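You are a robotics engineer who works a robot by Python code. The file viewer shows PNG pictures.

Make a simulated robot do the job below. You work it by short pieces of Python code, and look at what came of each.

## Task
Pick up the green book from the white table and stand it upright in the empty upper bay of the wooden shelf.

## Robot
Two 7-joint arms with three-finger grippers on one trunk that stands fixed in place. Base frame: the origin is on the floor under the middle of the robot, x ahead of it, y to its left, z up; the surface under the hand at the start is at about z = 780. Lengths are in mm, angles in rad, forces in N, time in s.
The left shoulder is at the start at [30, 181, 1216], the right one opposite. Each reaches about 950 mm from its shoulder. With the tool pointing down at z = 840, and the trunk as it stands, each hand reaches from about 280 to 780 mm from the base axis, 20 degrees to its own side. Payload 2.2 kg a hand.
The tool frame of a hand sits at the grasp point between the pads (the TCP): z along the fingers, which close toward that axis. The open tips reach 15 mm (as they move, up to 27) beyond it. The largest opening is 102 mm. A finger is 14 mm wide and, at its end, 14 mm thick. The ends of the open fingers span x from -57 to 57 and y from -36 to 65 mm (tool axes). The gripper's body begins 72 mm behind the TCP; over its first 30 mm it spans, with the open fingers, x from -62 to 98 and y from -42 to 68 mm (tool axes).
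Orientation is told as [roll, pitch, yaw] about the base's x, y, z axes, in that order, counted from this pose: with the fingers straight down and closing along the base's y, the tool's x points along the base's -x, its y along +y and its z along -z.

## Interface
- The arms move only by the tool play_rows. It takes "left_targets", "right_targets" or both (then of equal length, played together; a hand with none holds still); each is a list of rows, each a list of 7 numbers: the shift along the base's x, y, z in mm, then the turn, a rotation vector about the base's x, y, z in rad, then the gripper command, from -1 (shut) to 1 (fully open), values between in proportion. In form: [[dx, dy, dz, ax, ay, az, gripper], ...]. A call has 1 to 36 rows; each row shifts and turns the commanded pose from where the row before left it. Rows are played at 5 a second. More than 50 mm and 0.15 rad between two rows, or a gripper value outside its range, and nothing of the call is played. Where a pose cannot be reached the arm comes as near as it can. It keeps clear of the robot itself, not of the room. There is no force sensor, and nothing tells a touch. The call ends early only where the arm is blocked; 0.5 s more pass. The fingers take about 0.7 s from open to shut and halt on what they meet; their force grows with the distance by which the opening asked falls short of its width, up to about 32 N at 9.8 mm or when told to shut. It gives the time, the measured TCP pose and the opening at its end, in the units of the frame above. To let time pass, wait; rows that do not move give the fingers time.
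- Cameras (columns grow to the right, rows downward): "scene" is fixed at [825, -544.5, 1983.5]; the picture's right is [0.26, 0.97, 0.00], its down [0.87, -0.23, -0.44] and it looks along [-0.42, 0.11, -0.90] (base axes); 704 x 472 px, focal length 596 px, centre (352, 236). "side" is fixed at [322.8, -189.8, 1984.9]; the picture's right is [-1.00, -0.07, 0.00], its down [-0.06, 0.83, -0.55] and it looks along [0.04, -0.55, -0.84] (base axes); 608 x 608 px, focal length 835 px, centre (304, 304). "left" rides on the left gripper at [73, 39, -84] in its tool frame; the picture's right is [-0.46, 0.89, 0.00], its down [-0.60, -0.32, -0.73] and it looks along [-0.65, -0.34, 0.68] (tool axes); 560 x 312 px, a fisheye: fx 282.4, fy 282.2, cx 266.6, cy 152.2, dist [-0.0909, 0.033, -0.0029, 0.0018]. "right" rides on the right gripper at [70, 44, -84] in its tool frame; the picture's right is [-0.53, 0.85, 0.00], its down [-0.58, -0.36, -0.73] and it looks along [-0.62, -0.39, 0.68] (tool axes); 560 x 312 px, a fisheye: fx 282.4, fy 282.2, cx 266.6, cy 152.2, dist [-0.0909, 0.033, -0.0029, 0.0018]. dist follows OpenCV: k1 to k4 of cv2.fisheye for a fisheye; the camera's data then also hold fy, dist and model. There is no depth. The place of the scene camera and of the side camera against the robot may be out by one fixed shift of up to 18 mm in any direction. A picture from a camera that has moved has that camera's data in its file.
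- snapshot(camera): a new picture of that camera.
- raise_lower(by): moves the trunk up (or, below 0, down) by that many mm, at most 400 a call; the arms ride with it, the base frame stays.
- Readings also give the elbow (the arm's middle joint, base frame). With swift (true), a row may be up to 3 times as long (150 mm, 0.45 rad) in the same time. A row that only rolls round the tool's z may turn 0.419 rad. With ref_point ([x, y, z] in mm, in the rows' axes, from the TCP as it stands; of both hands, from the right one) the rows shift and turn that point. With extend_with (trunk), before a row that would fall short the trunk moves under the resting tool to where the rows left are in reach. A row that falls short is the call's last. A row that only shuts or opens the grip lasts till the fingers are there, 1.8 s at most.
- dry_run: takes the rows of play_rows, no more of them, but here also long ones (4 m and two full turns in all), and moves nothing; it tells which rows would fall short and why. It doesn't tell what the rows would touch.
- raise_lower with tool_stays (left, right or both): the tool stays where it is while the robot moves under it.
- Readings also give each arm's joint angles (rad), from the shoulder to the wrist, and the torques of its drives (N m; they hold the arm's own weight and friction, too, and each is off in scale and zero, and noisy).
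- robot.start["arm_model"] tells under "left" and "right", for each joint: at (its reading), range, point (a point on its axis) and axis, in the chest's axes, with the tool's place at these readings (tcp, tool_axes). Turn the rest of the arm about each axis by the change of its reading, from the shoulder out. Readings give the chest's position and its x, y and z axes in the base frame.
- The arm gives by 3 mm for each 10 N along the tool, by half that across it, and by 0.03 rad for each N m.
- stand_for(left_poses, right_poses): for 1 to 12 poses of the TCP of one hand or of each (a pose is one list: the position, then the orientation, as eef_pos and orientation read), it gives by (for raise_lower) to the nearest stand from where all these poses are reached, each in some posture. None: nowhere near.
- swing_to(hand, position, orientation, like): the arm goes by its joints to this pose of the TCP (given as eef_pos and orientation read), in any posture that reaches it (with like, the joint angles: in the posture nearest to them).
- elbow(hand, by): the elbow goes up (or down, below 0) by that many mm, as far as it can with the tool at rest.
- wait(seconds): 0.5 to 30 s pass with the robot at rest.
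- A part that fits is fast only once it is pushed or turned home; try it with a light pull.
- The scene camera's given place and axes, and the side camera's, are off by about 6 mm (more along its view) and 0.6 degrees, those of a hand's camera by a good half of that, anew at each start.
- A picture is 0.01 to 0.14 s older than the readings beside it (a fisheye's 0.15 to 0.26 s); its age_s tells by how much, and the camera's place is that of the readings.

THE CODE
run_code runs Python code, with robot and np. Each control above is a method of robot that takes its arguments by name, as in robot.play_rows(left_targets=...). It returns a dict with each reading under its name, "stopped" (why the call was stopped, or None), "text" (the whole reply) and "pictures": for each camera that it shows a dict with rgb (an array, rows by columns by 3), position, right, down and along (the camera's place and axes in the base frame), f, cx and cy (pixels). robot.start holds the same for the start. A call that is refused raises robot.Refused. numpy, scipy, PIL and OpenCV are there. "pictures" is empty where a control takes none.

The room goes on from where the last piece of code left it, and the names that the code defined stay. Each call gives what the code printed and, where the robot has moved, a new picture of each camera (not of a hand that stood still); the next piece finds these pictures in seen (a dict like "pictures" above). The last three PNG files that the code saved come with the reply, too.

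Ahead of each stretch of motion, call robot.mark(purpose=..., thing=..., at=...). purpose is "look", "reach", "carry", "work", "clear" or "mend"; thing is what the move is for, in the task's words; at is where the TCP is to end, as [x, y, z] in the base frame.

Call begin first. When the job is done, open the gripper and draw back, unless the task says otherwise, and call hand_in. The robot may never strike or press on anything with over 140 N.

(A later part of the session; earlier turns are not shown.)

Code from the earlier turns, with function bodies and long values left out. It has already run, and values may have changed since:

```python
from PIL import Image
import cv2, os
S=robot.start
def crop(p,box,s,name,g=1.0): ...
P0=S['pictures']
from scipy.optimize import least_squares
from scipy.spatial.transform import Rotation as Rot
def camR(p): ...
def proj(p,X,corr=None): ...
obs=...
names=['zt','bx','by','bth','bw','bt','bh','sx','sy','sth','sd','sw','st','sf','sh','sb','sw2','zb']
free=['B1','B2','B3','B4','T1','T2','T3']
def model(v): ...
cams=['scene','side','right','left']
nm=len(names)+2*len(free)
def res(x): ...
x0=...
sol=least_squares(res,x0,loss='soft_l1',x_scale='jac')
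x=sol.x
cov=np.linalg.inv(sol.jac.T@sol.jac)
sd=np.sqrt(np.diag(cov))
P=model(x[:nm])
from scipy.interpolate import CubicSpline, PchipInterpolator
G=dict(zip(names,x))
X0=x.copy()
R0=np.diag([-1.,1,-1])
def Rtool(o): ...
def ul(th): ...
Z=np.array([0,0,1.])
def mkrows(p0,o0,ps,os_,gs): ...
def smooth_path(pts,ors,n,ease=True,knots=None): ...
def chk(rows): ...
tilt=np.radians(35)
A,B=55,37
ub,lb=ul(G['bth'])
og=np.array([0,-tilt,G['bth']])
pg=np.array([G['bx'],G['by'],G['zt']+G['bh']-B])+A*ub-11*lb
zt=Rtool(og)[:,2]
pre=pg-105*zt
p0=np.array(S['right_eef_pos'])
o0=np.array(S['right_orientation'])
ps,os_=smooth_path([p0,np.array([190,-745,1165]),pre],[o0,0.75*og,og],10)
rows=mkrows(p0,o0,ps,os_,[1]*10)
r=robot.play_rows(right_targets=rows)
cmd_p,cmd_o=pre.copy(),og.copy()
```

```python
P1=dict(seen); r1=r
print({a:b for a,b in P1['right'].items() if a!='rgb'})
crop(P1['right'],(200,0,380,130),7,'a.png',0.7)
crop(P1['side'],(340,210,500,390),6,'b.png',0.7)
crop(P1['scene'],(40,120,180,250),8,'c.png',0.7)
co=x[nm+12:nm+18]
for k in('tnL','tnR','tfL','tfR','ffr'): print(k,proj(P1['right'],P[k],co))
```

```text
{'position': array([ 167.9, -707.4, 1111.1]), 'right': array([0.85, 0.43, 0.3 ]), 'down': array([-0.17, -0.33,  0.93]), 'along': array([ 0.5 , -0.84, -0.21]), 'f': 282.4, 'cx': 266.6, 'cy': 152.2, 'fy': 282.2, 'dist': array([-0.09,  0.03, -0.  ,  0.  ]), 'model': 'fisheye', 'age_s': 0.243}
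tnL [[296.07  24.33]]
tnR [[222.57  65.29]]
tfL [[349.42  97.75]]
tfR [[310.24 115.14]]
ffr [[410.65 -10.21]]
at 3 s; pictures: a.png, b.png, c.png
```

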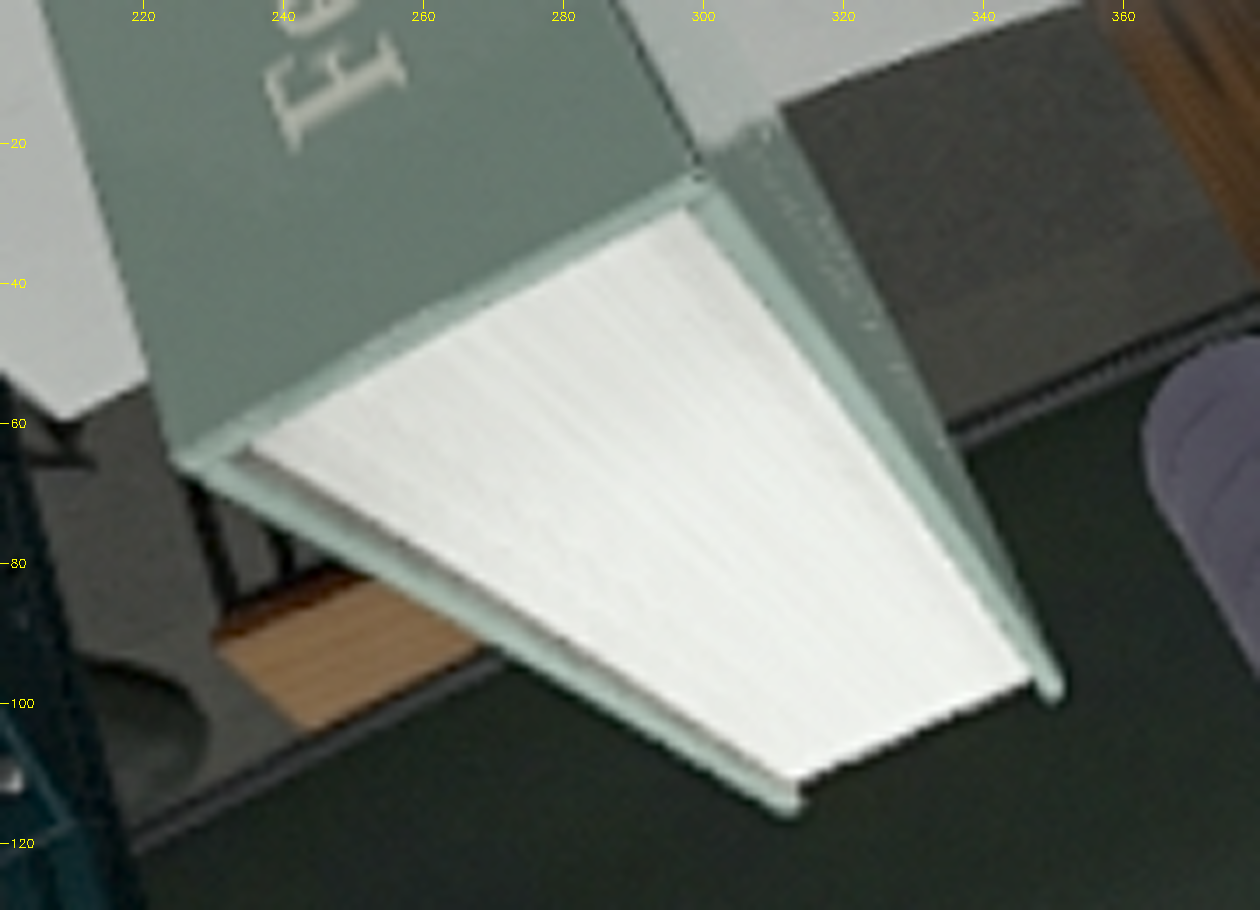

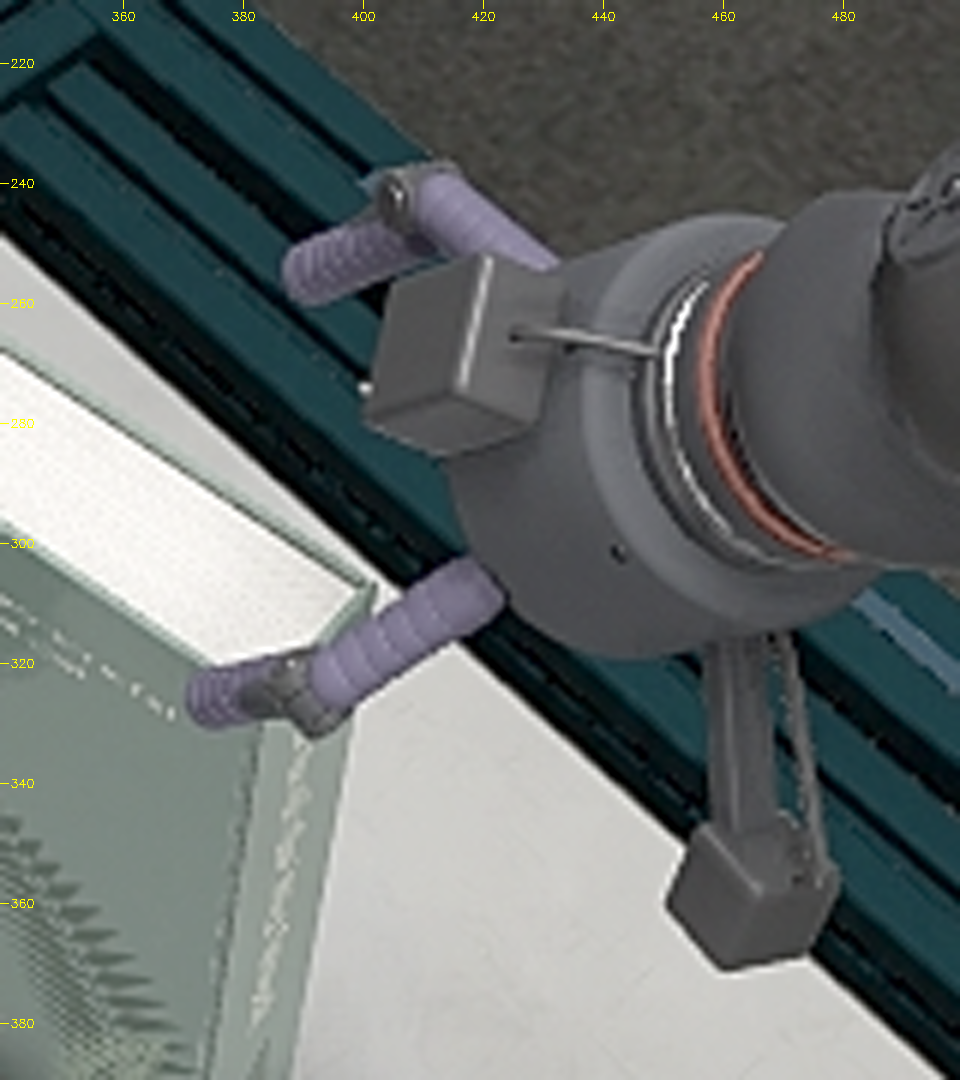

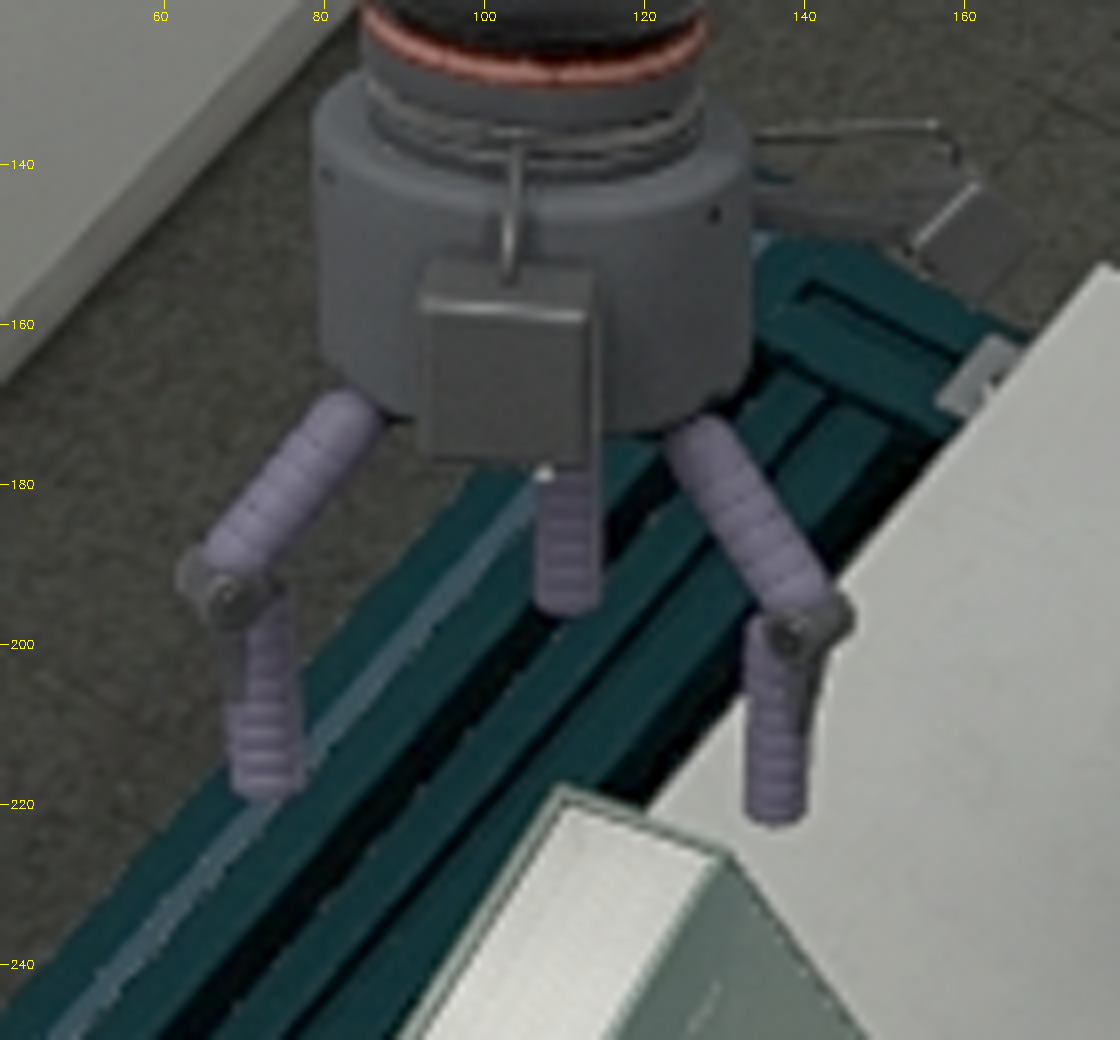

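```python
obs1={'tnL':(299.2,23.8),'tnR':(223.5,65.7),'tfL':(351.3,98.7),'tfR':(311.5,116),'T1':(209,59.3)}
Rt1=Rtool(r1['right_orientation']); pt1=np.array(r1['right_eef_pos'])
tips={'s':np.array([0,58,9.]),'u':np.array([-50.2,-29,9.]),'l':np.array([50.2,-29,9.])}
tipobs={'side':{'s':(375.5,325.5),'u':(391.5,255.5)},'scene':{'s':(136,219),'u':(72.5,215.5),'l':(110,192.5)},'right':{'s':(378,61),'u':(265,197),'l':(139,72)}}
def res2(x,verbose=False):
    r=list(res(x[:-12])); y=x[:-12]; P=model(y[:nm]); sh=y[-3:]
    e0,e1=x[-12:-6],x[-6:]
    co=y[nm+12:nm+18]
    e=proj(P1['right'],np.array([P[k] for k in obs1]),co+e1)-np.array(list(obs1.values()))
    if verbose: print(e)
    r+=list(e.ravel()/0.7)
    r+=list(e1/np.array([.7,.7,.7,.003,.003,.003]))+list(e0)
    for i,c in enumerate(cams[:3]):
        X=np.array([pt1+Rt1@tips[k] for k in tipobs[c]])-(sh if i<2 else 0)
        e=proj(P1[c],X,y[nm+6*i:nm+6*i+6]+(e1 if i==2 else 0))-np.array(list(tipobs[c].values()))
        if verbose: print(c,e)
        r+=list(e.ravel()/(1.5 if i<2 else 4))
    return np.array(r)
sol=least_squares(res2,np.r_[X0,np.zeros(12)],loss='soft_l1',x_scale='jac')
X1=sol.x; sd=np.sqrt(np.diag(np.linalg.inv(sol.jac.T@sol.jac))); res2(X1,True)
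for n,a,b in zip(names,X1,sd): print(n,round(a,3),round(b,3))
print(X1[nm:nm+24].reshape(4,6)*[1,1,1,57,57,57],X1[nm+24:])
G=dict(zip(names,X1)); P=model(X1[:nm])
for k in('tnL','tnR','tfL','tfR'): print(k,(P[k]-pt1)@Rt1)
```

```text
[[ 0.03  0.1 ]
 [ 0.08 -0.1 ]
 [-0.08 -0.32]
 [ 0.   -0.12]
 [ 0.06  0.68]]
scene [[0.87 0.78]
 [0.9  0.45]
 [0.98 0.56]]
side [[ 0.    0.25]
 [ 0.52 -0.73]]
right [[ 2.67  3.62]
 [-0.85 -0.94]
 [-4.86  3.69]]
zt 780.452 2.464
bx 239.498 0.898
by -797.468 1.28
bth -0.624 0.004
bw 151.122 0.886
bt 43.214 0.514
bh 257.38 1.758
sx 433.381 1.265
sy -766.064 1.523
sth -0.782 0.004
sd 154.838 1.148
sw 179.156 1.026
st 13.389 0.577
sf 178.51 1.853
sh 421.504 2.302
sb 8.827 0.865
sw2 178.979 1.296
zb 29.4 1.661
[[ 6.24 -1.23  0.82 -0.27  0.38  0.15]
 [ 1.4  -2.62  0.3   0.16 -0.34 -0.36]
 [ 2.1   0.34  0.32  0.02  0.39  0.15]
 [-0.44  0.48 -0.65  0.03 -0.12  0.16]] [-8.72 10.36  7.8   0.    0.   -0.    0.   -0.   -0.    0.07  0.15  0.03 -0.    0.   -0.  ]
tnL [18.92 34.26 39.29]
tnR [19.03 -8.96 39.38]
tfL [-105.12   34.13  125.61]
tfR [-105.01   -9.08  125.71]
at 3 s; pictures: none, as the robot has not moved
```

```python
ub,lb=ul(G['bth']); og=np.array([0,-tilt,G['bth']])
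pg=np.array([G['bx'],G['by'],G['zt']+G['bh']-B])+A*ub-9.7*lb
p0=np.array(r['right_eef_pos']); o0=np.array(r['right_orientation'])
ps,os_=smooth_path([p0,pg],[o0,og],6)
rows=mkrows(p0,o0,ps,os_,[1]*6); chk(rows)
robot.mark(purpose='reach',thing='green book',at=pg.tolist())
r=robot.play_rows(right_targets=rows)
err=np.array(r['right_eef_pos'])-pg
print(pg,r['right_eef_pos'],r['right_orientation'],r['stopped'],err@ub,err@lb,err[2])
rg0=r; Pg0=r['pictures']
if r['stopped'] is None and abs(err@lb)<2.5 and np.linalg.norm(err)<5:
    r=robot.play_rows(right_targets=[[0,0,0,0,0,0,-1]])
    print(r['text'])
```

```text
6 max step 21.76371783564976 0.0009514613600752025
[ 278.46 -837.48 1000.83] [278.9, -838.7, 1004.2] [0.003, -0.612, -0.625] None 1.0683264944903383 -0.7345073072727191 3.3683891652599414
time: 6.6
left_eef_pos: [491.4, -62.0, 1310.0]
left_orientation: [0.003, 0.002, 0.0]
left_grip_width: 100.2
left_joint angles: [-0.632, 0.524, 0.061, 1.309, -0.281, 1.464, 0.693]
left_joint torques: [-5.34, -16.14, -12.98, -12.05, 0.02, -0.06, 0.0]
left_elbow: [215.3, 156.9, 1540.9]
right_eef_pos: [278.8, -839.0, 1004.4]
right_orientation: [0.005, -0.61, -0.629]
right_grip_width: 60.0
right_joint angles: [1.321, 0.412, 0.377, 1.173, 0.731, 0.475, -1.326]
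right_joint torques: [-1.69, -24.24, -16.51, -7.86, 0.34, -0.19, 0.12]
right_elbow: [90.0, -489.2, 1394.9]
right joints allow a turn about the tool's z of: [4.363, -1.745]
trunk travel left (down, up): [-300.0, 240.0]
chest position: [2.2, -3.5, 1214.1]
chest axes: [[1.0, -0.0001, -0.0021], [0.0001, 1.0, 0.0026], [0.0021, -0.0026, 1.0]]
at 7 s; pictures: scene, right, side
```

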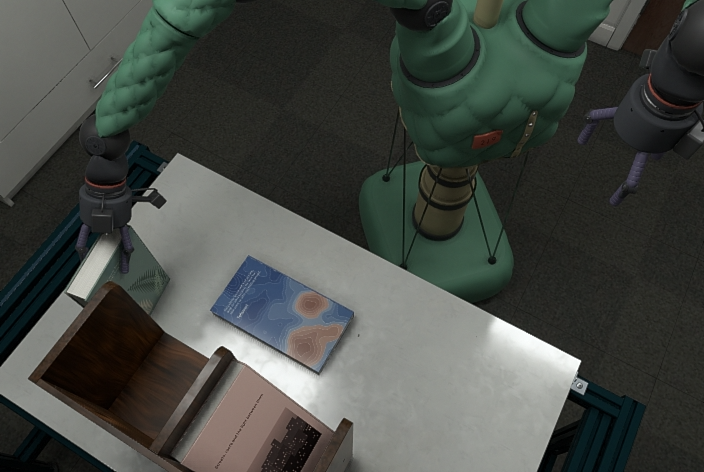

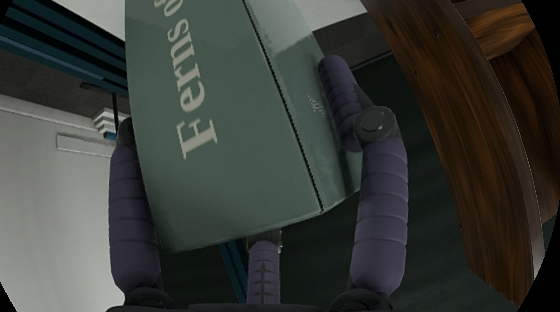

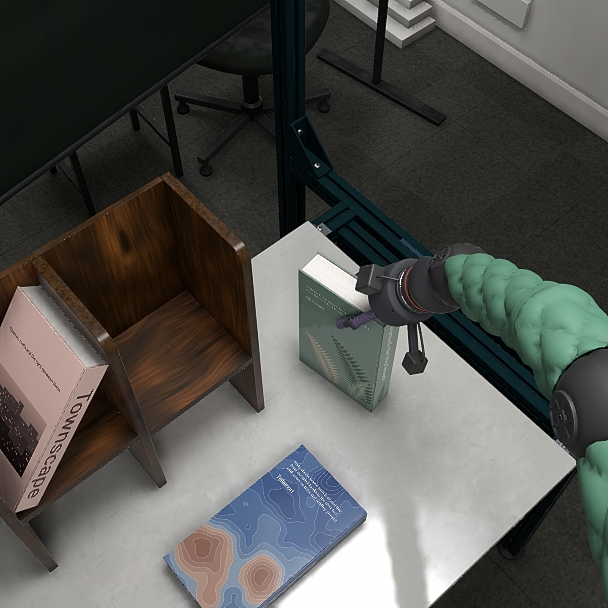

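```python
P2=dict(seen); r2=r
p0=np.array(r['right_eef_pos']); o0=np.array(r['right_orientation'])
us,ls=ul(G['sth'])
lift=p0+55*Z-8*us
robot.mark(purpose='carry',thing='green book',at=lift.tolist())
ps,os_=smooth_path([p0,p0+22*Z,lift],[o0,o0,o0],5)
rows=mkrows(p0,o0,ps,os_,[-1]*5); chk(rows)
r=robot.play_rows(right_targets=rows); print(r['text'])
a=P2['right']['rgb']; b=r['pictures']['right']['rgb']
Image.fromarray(cv2.resize(np.vstack([a,b]),None,fx=2,fy=2,interpolation=cv2.INTER_CUBIC)).save('a.png')
```

```text
5 max step 14.498932903208505 0.0
time: 8.3
left_eef_pos: [492.4, -60.4, 1309.0]
left_orientation: [0.003, 0.002, 0.0]
left_grip_width: 100.2
left_joint angles: [-0.632, 0.524, 0.061, 1.309, -0.281, 1.464, 0.693]
left_joint torques: [-5.29, -17.4, -14.2, -11.43, -0.02, -0.08, -0.03]
left_elbow: [212.8, 155.8, 1539.6]
right_eef_pos: [274.9, -832.5, 1058.7]
right_orientation: [0.0, -0.612, -0.624]
right_grip_width: 60.0
right_joint angles: [1.318, 0.312, 0.349, 1.237, 0.66, 0.518, -1.246]
right_joint torques: [-1.1, -26.15, -17.74, -8.55, 0.83, -0.49, -0.07]
right_elbow: [81.6, -469.8, 1431.6]
right joints allow a turn about the tool's z of: [4.189, -1.745]
trunk travel left (down, up): [-300.0, 240.0]
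chest position: [2.7, -2.7, 1215.7]
chest axes: [[1.0, 0.0, -0.0023], [0.0, 1.0, 0.0029], [0.0023, -0.0029, 1.0]]
Traceback (most recent call last):
  File "code9", line 10, in <module>
    a=P2['right']['rgb']; b=r['pictures']['right']['rgb']
                            ~~~~~~~~~~~~~^^^^^^^^^
KeyError: 'right'
at 8 s; pictures: scene, right, side
```

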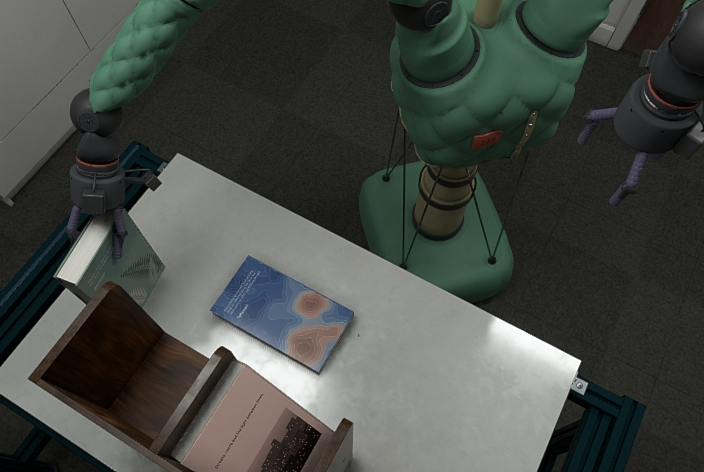

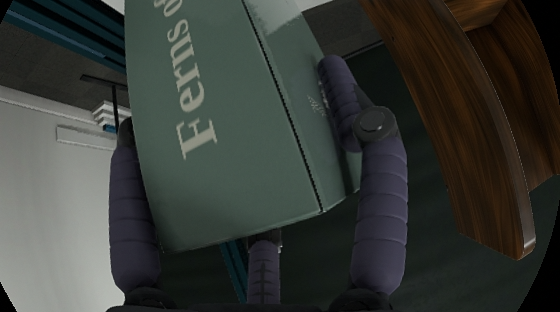

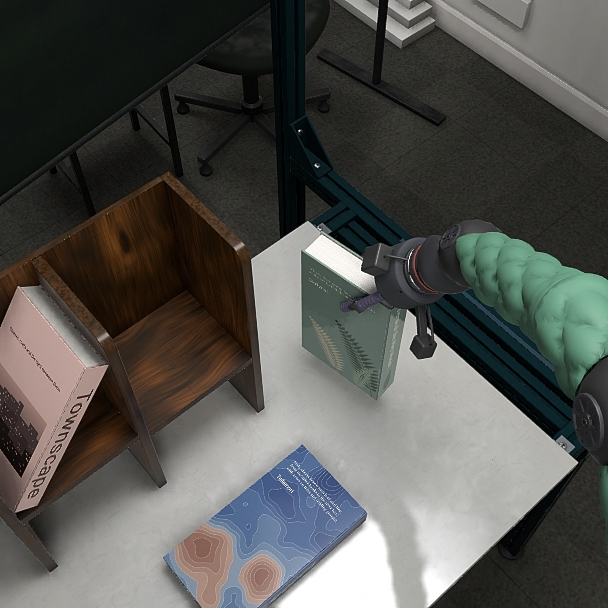

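```python
P3=dict(seen); r3=r
Rg=Rtool(r2['right_orientation']); pgm=np.array(r2['right_eef_pos'])
bk=['tnL','tnR','tfL','tfR','bnL','bnR','bfL','bfR']
Bt=np.array([(P[k]-pgm)@Rg for k in bk]); print(Bt)
so=np.array([G['sx'],G['sy'],G['zt']+G['sf']]); Ms=np.array([us,ls,Z]).T
toS=lambda p:(np.array(p)-so)@Ms
frS=lambda q:so+np.array(q,float)@Ms.T
p0=np.array(r['right_eef_pos']); o0=np.array(r['right_orientation'])
op=np.array(r2['right_orientation'])+[0,0,G['sth']-G['bth']]
hz=pgm[2]-G['zt']
print(toS(p0),hz,op)
wp=[toS(p0),[-118,-110,hz-45],[-135,-20,hz+12],[-120,55,hz+28],[-70,80,hz+28],[0,80,hz+24],[45,80,hz+15]]
oo=[o0,o0+0.3*(op-o0),o0+0.7*(op-o0),op,op,op,op]
ps,os_=smooth_path([frS(w) for w in wp],oo,22)
for p,o in zip(ps,os_):
    c=toS(p+Bt@Rtool(o).T)
    print(toS(p),'book u max %.0f  l %.0f..%.0f  z min %.0f'%(c[:,0].max(),c[:,1].min(),c[:,1].max(),c[:,2].min()))
rows=mkrows(p0,o0,ps,os_,[-1]*len(ps)); chk(rows)
print(robot.dry_run(right_targets=rows)['text'])
```

```text
[[ 27.01  32.37 -59.51]
 [ 26.84 -10.85 -59.6 ]
 [-96.85  32.67  27.07]
 [-97.03 -10.54  26.97]
 [174.46  31.31 151.45]
 [174.28 -11.9  151.36]
 [ 50.59  31.62 238.03]
 [ 50.42 -11.59 237.93]]
[ -65.67 -158.8    99.74] 223.9480769801271 [ 0.01 -0.61 -0.79]
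[ -70.38 -154.98  107.48] book u max 26  l -175..-108  z min -117
[ -76.74 -149.6   117.84] book u max 19  l -170..-103  z min -106
[ -84.5  -142.67  130.3 ] book u max 12  l -162..-97  z min -94
[ -93.48 -134.27  144.3 ] book u max 3  l -153..-89  z min -80
[-103.52 -124.5   159.21] book u max -8  l -143..-80  z min -65
[-114.5  -113.52  174.4 ] book u max -19  l -131..-70  z min -50
[-125.06  -99.88  189.72] book u max -29  l -117..-58  z min -34
[-131.51  -79.67  205.62] book u max -36  l -96..-39  z min -18
[-134.39  -54.97  220.57] book u max -39  l -70..-16  z min -3
[-135.01  -29.06  232.64] book u max -39  l -43..8  z min 9
[-134.96   -2.98  241.1 ] book u max -40  l -16..33  z min 17
[-132.53   26.81  248.22] book u max -37  l 15..60  z min 24
[-122.86   51.73  251.85] book u max -28  l 41..84  z min 28
[-102.44   67.15  251.95] book u max -7  l 56..99  z min 28
[-77.35  77.61 251.95] book u max 18  l 67..110  z min 28
[-54.63  82.63 251.66] book u max 40  l 72..115  z min 28
[-31.54  82.06 250.47] book u max 63  l 71..114  z min 27
[-10.06  80.33 248.84] book u max 85  l 69..113  z min 25
[  8.29  80.   246.95] book u max 103  l 69..112  z min 23
[ 23.69  80.   244.12] book u max 119  l 69..112  z min 20
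[ 36.02  80.   241.23] book u max 131  l 69..112  z min 17
[ 45.    80.   238.95] book u max 140  l 69..112  z min 15
22 max step 30.72210941918373 0.0220659094501112
every row is in reach
at 8 s; pictures: scene, side
```

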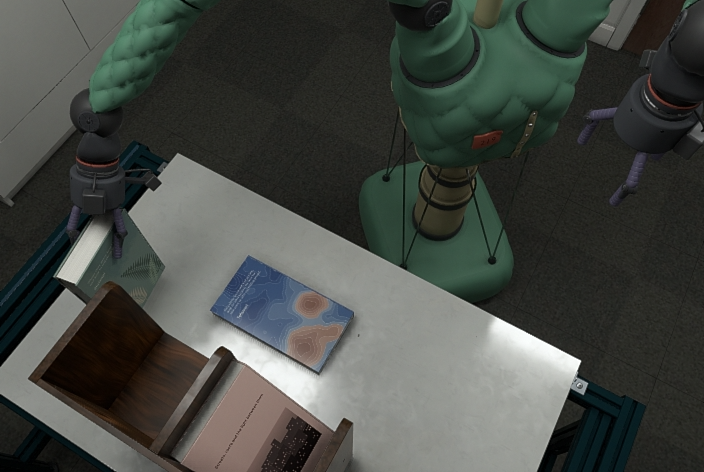

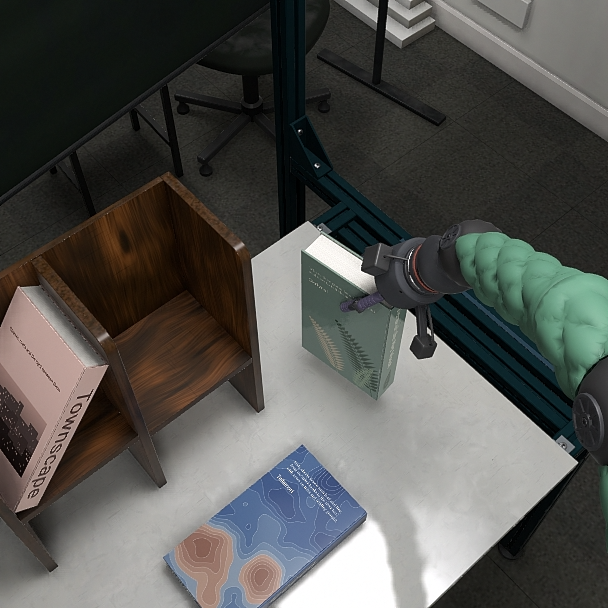

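```python
robot.mark(purpose='carry',thing='green book',at=ps[-1].tolist())
r=robot.play_rows(right_targets=rows); print(r['text'])
def bookS(r): return toS(np.array(r['right_eef_pos'])+Bt@Rtool(r['right_orientation']).T)
print(toS(r['right_eef_pos'])); print(bookS(r))
```

```text
time: 13.3
left_eef_pos: [492.3, -60.2, 1309.1]
left_orientation: [0.003, 0.002, 0.0]
left_grip_width: 100.2
left_joint angles: [-0.634, 0.52, 0.061, 1.312, -0.283, 1.463, 0.695]
left_joint torques: [-5.57, -16.08, -13.62, -12.86, -0.06, -0.02, 0.03]
left_elbow: [214.5, 157.0, 1542.6]
right_eef_pos: [520.2, -742.4, 1195.1]
right_orientation: [0.01, -0.612, -0.793]
right_grip_width: 60.0
right_joint angles: [0.768, 0.374, 0.178, 1.11, -0.325, 0.63, 0.115]
right_joint torques: [-4.38, -25.83, -17.59, -10.08, -0.04, -1.48, 0.05]
right_elbow: [174.3, -416.6, 1462.5]
right joints allow a turn about the tool's z of: [2.793, -3.142]
trunk travel left (down, up): [-300.0, 240.0]
chest position: [3.5, -2.2, 1213.6]
chest axes: [[1.0, 0.0, -0.003], [0.0, 1.0, 0.0025], [0.003, -0.0025, 1.0]]
[ 44.94  77.96 236.14]
[[-11.17 110.36 269.59]
 [-11.33  67.15 269.41]
 [139.95 109.83 269.89]
 [139.8   66.62 269.72]
 [-10.65 111.41  12.21]
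 [-10.8   68.2   12.03]
 [140.47 110.88  12.52]
 [140.32  67.67  12.34]]
at 13 s; pictures: scene, right, side
```

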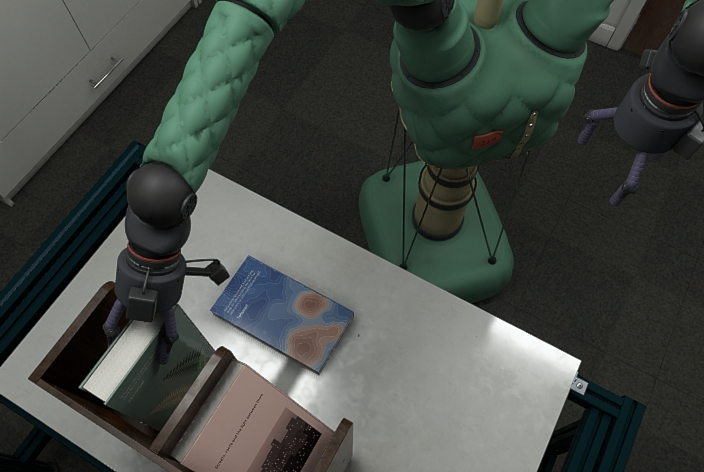

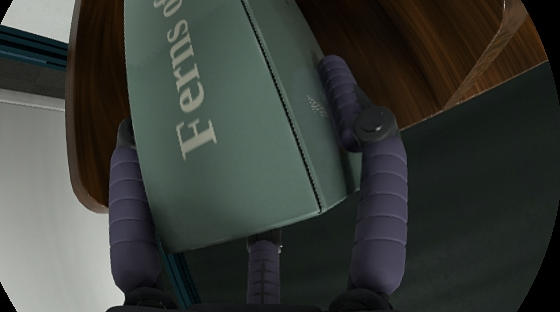

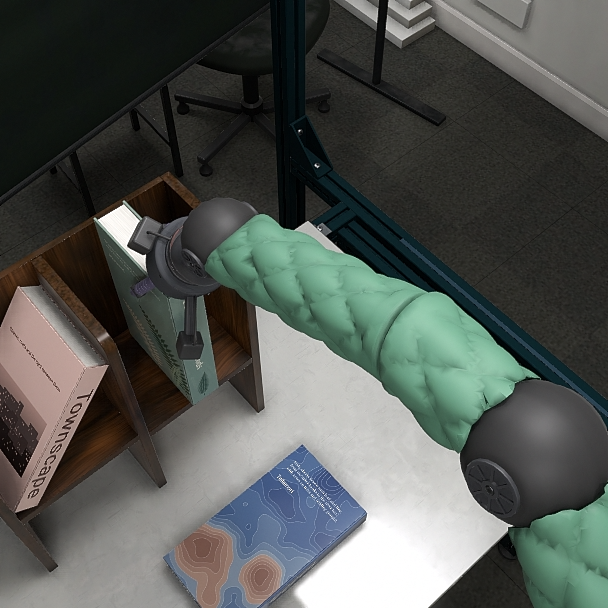

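```python
P4=dict(seen); r4=r
def fixproj(c,X):
    i=cams.index(c); return proj(P0[c],np.atleast_2d(X)-X1[nm+24:nm+27],X1[nm+6*i:nm+6*i+6])
def overlay(pic,c,box,s,pts,name,g=0.6):
    crop(pic,box,s,name,g); im=np.array(Image.open(name))
    for q in fixproj(c,pts):
        cv2.circle(im,(int((q[0]-box[0]+.5)*s),int((q[1]-box[1]+.5)*s)),3,(255,0,0),-1)
    Image.fromarray(im).save(name)
Bw=np.array(r['right_eef_pos'])+Bt@Rtool(r['right_orientation']).T
sp=np.array([P[k] for k in('ffr','fbr','bti','btd','bto','fbd')])
overlay(P4['side'],'side',(70,165,280,430),5,np.vstack([Bw,sp]),'a.png')
overlay(P4['scene'],'scene',(20,290,240,470),6,np.vstack([Bw,sp]),'b.png')
for c in('side','scene'): print(c,dict(zip(bk,np.round(fixproj(c,Bw),1).tolist())))
```

```text
side {'tnL': [166.6, 299.0], 'tnR': [198.2, 278.1], 'tfL': [91.7, 218.0], 'tfR': [122.4, 199.7], 'bnL': [192.1, 404.3], 'bnR': [217.4, 385.9], 'bfL': [129.2, 332.3], 'bfR': [154.0, 315.8]}
scene {'tnL': [179.1, 305.8], 'tnR': [153.5, 290.7], 'tfL': [105.2, 405.7], 'tfR': [78.6, 388.2], 'bnL': [217.5, 355.2], 'bnR': [197.3, 343.0], 'bfL': [163.5, 434.3], 'bfR': [142.6, 420.6]}
at 13 s; pictures: a.png, b.png
```

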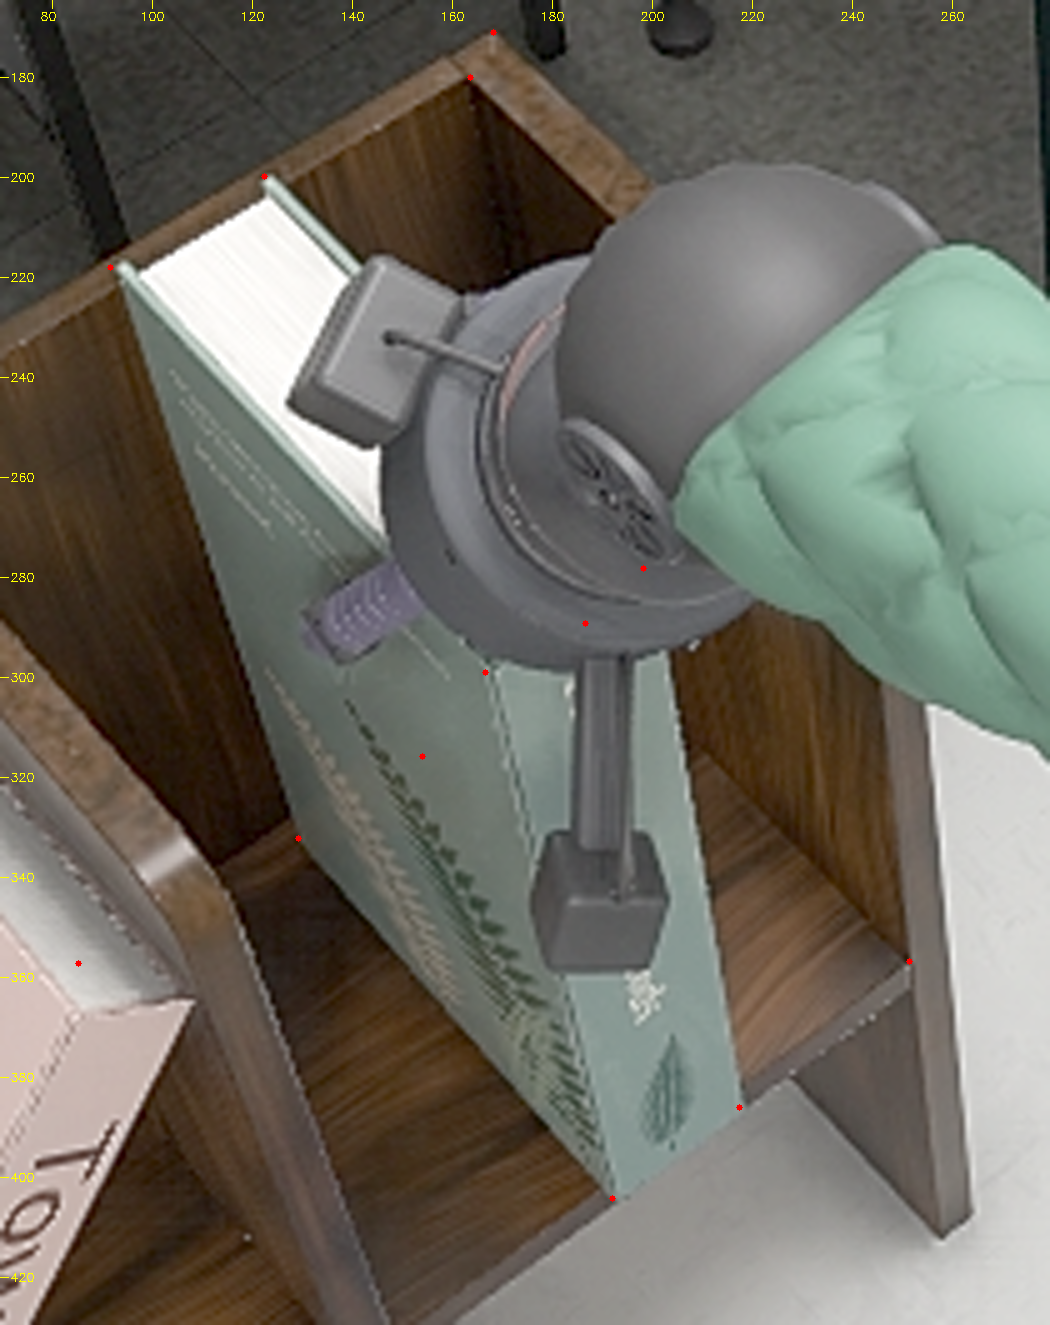

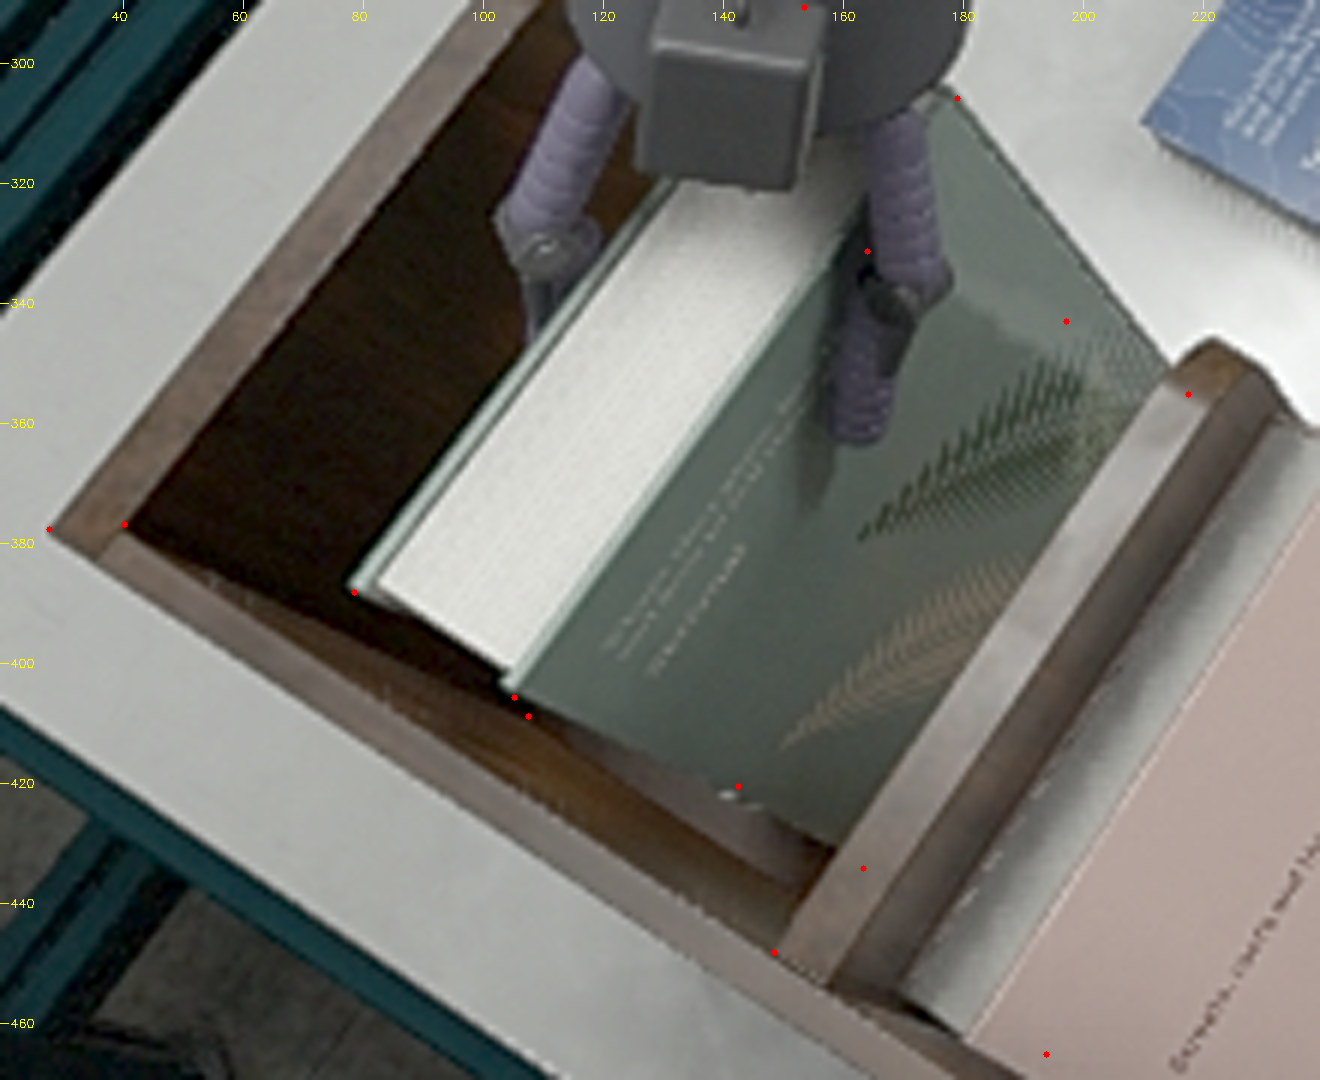

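```python
def fitbook(ob,Bw):
    c0=Bw.mean(0)
    def tf(v): return c0+v[:3]+Rot.from_rotvec(v[3:]).apply(Bw-c0)
    def f(v):
        W=dict(zip(bk,tf(v))); e=[]
        for c in ob:
            e+=list((fixproj(c,np.array([W[k] for k in ob[c]]))-np.array(list(ob[c].values()))).ravel()/0.6)
        return np.r_[e,v[:3]/5,v[3:]/0.02]
    s=least_squares(f,np.zeros(6)); print(s.x[:3]@Ms,s.x[3:]@Ms*57.3,np.abs(s.fun).max()); return tf(s.x)
ob={'side':{'tfL':(92.8,217.5),'tfR':(123.5,199.3),'bfL':(129.3,332.5),'bnL':(192.9,404.9),'bnR':(217.9,386.5)},'scene':{'tfR':(77.5,387.2),'tfL':(104.0,404.8),'tnL':(178.2,304.5)}}
W=fitbook(ob,Bw); print(toS(W)); print('depth',G['sd'])
```

```text
[-0.91 -0.73  0.68] [0.4  0.21 0.06] 0.5801398605066765
[[-11.63 108.66 270.69]
 [-11.73  65.45 270.22]
 [139.49 108.29 270.44]
 [139.39  65.08 269.96]
 [-12.06 111.48  13.33]
 [-12.17  68.27  12.86]
 [139.06 111.12  13.07]
 [138.96  67.91  12.6 ]]
depth 154.83767016227262
at 13 s; pictures: none, as the robot has not moved
```

```python
p0=np.array(r['right_eef_pos'])
steps=[(5,-2,-.003),(5,-4,-.003),(2,-4,-.001),(0,-3,0),(0,-2,0)]
rows=[[*(a*us+b*Z).tolist(),*(c*us).tolist(),-1] for a,b,c in steps]
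robot.mark(purpose='carry',thing='green book',at=(p0+12*us-13*Z).tolist())
r=robot.play_rows(right_targets=rows); print(r['text'])
print(toS(r['right_eef_pos'])); print(bookS(r))
```

```text
time: 14.6
left_eef_pos: [492.3, -60.1, 1309.1]
left_orientation: [0.003, 0.002, 0.0]
left_grip_width: 100.2
left_joint angles: [-0.634, 0.52, 0.061, 1.312, -0.283, 1.463, 0.695]
left_joint torques: [-5.29, -16.37, -13.57, -12.63, 0.09, -0.05, -0.07]
left_elbow: [214.5, 157.0, 1542.6]
right_eef_pos: [530.4, -752.2, 1184.9]
right_orientation: [0.003, -0.612, -0.788]
right_grip_width: 60.0
right_joint angles: [0.77, 0.431, 0.166, 1.056, -0.328, 0.637, 0.113]
right_joint torques: [-4.38, -24.96, -17.33, -9.91, -0.04, -1.37, 0.01]
right_elbow: [184.6, -428.0, 1451.0]
right joints allow a turn about the tool's z of: [2.793, -3.142]
trunk travel left (down, up): [-300.0, 240.0]
chest position: [3.5, -2.1, 1213.6]
chest axes: [[1.0, 0.0, -0.0029], [0.0, 1.0, 0.0024], [0.0029, -0.0024, 1.0]]
[ 59.09  78.19 225.94]
[[  2.94 110.73 259.2 ]
 [  2.83  67.52 259.28]
 [154.06 110.35 259.51]
 [153.95  67.14 259.58]
 [  3.45 110.3    1.83]
 [  3.34  67.09   1.9 ]
 [154.57 109.93   2.13]
 [154.46  66.71   2.2 ]]
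at 15 s; pictures: scene, right, side
```

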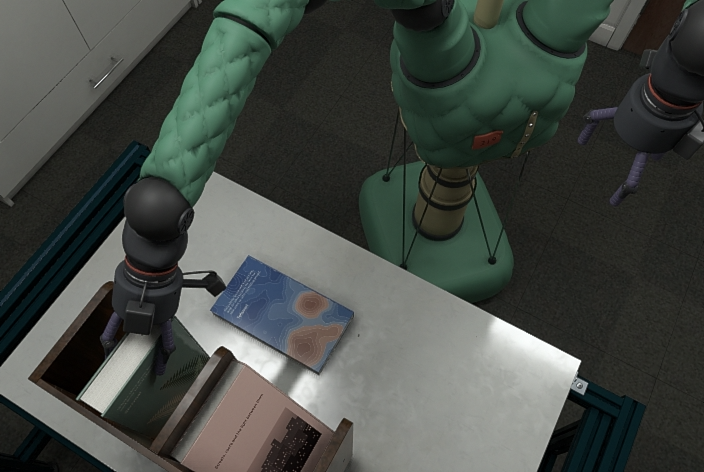

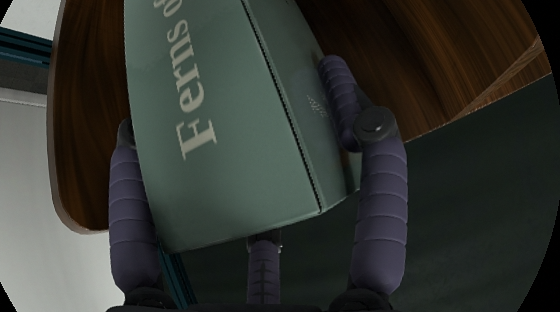

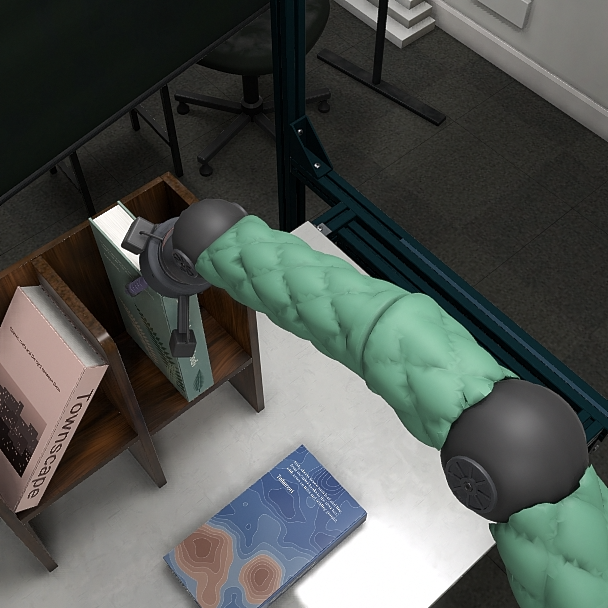

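```python
P5=dict(seen); r5=r
p0=np.array(r['right_eef_pos'])
rows=[[*(a*us+b*Z).tolist(),0,0,0,-1] for a,b in [(-1.2,-2.5),(-0.3,-2)]]
robot.mark(purpose='carry',thing='green book',at=(p0-1.5*us-3*Z).tolist())
r=robot.play_rows(right_targets=rows); print(r['right_joint torques'],r['right_orientation'],r['stopped'])
print(toS(r['right_eef_pos'])); print(bookS(r))
```

```text
[-2.04, -20.25, -12.15, -5.11, -0.03, -0.23, -0.12] [0.004, -0.616, -0.792] None
[ 58.09  77.91 224.54]
[[  1.93 110.62 257.6 ]
 [  1.67  67.4  257.64]
 [153.04 109.72 258.51]
 [152.79  66.51 258.55]
 [  3.47 110.39   0.23]
 [  3.21  67.18   0.27]
 [154.58 109.49   1.14]
 [154.33  66.28   1.17]]
at 15 s; pictures: scene, side
```

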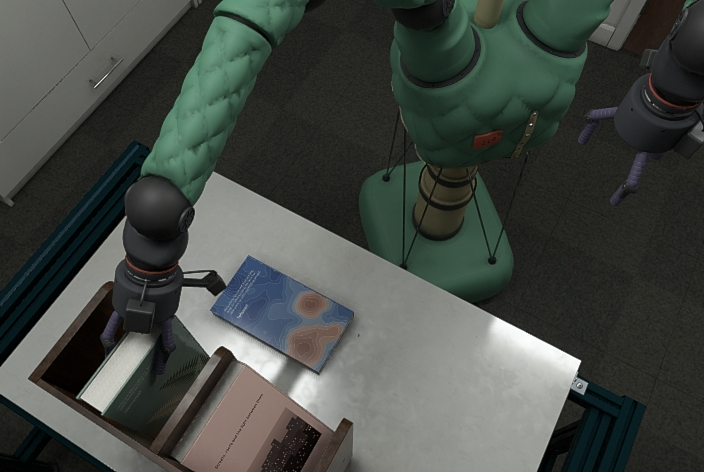

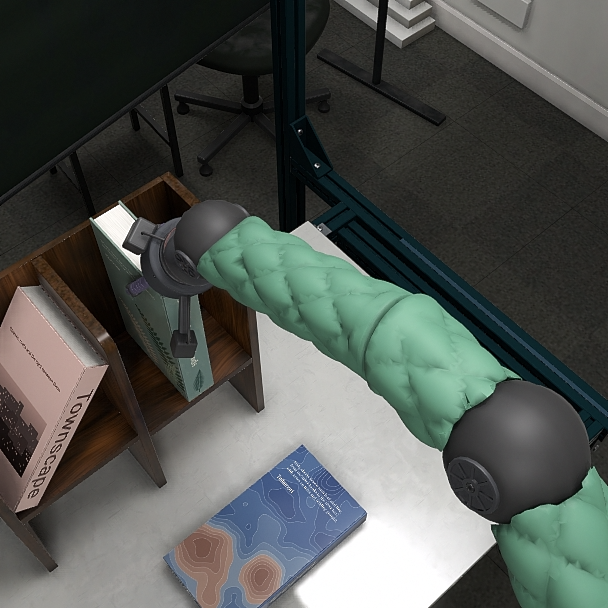

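```python
p0=np.array(r['right_eef_pos']); o0=np.array(r['right_orientation'])
zt=Rtool(o0)[:,2]
end=p0-125*zt-75*us+10*Z
robot.mark(purpose='clear',thing='green book',at=end.tolist())
ps,os_=smooth_path([p0,p0-40*zt-2*ls,p0-95*zt-8*us-2*ls,end],[o0]*4,9)
rows=mkrows(p0,o0,ps,os_,[1]*9); chk(rows)
print(robot.dry_run(right_targets=rows)['text'])
r=robot.play_rows(right_targets=[[0,0,0,0,0,0,1]])
print(r['right_grip_width'],toS(r['right_eef_pos']))
if r['right_grip_width']>92:
    r=robot.play_rows(right_targets=rows); print(r['text'])
```

```text
9 max step 27.765363756951523 0.0
every row is in reach
100.2 [ 57.17  77.42 217.34]
time: 18.8
left_eef_pos: [491.0, -60.5, 1310.0]
left_orientation: [0.003, 0.002, 0.0]
left_grip_width: 100.2
left_joint angles: [-0.634, 0.525, 0.059, 1.307, -0.283, 1.466, 0.695]
left_joint torques: [-5.25, -16.86, -13.1, -12.48, 0.1, -0.03, 0.01]
left_elbow: [214.4, 156.0, 1541.1]
right_eef_pos: [424.8, -646.3, 1289.0]
right_orientation: [-0.003, -0.612, -0.788]
right_grip_width: 100.2
right_joint angles: [0.709, -0.098, 0.241, 1.511, -0.405, 0.658, 0.211]
right_joint torques: [-2.79, -15.69, -14.06, -9.29, 0.07, -0.96, -0.04]
right_elbow: [62.9, -334.6, 1549.0]
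right joints allow a turn about the tool's z of: [2.793, -3.142]
trunk travel left (down, up): [-300.0, 240.0]
chest position: [2.7, -3.2, 1214.9]
chest axes: [[1.0, 0.0, -0.0025], [0.0, 1.0, 0.0018], [0.0025, -0.0018, 1.0]]
at 19 s; pictures: scene, right, side
```

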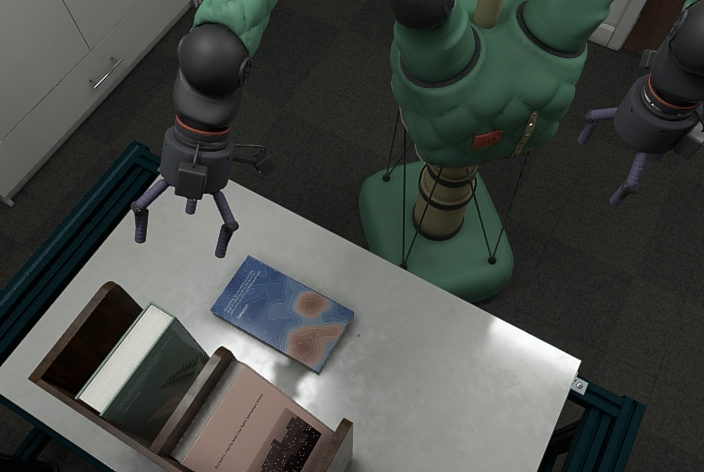

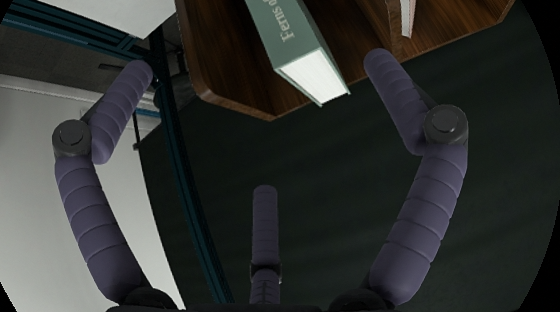

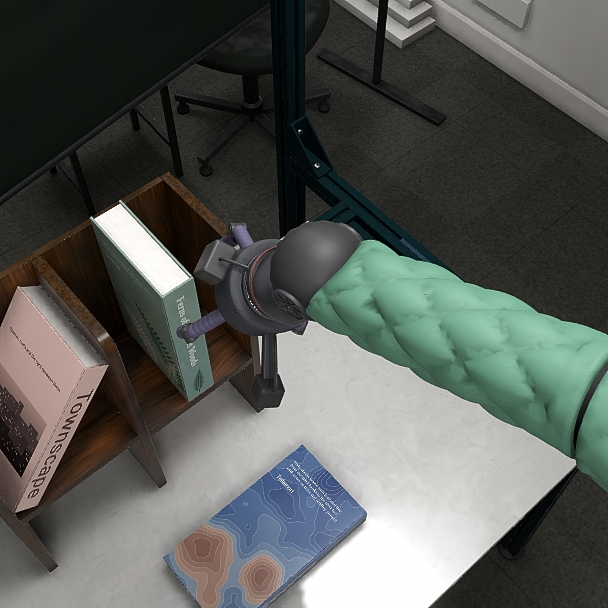

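```python
P6=dict(seen)
ideal=np.array([frS([u,l,z]) for z in(G['bh'],0) for u in(2,2+G['bw']) for l in(110,110-G['bt'])])
overlay(P6['side'],'side',(70,165,280,430),4,np.vstack([ideal,sp]),'a.png')
overlay(P6['scene'],'scene',(20,270,260,470),5,np.vstack([ideal,sp]),'b.png')
d=[np.abs(P6[c]['rgb'].astype(float)-P0[c]['rgb']).mean(2) for c in('scene','side')]
D=np.zeros((608,704+608)); D[:472,:704]=d[0]; D[:,704:]=d[1]
Image.fromarray(np.clip(D*4,0,255).astype(np.uint8)).save('c.png')
```

```text
at 19 s; pictures: a.png, b.png, c.png
```

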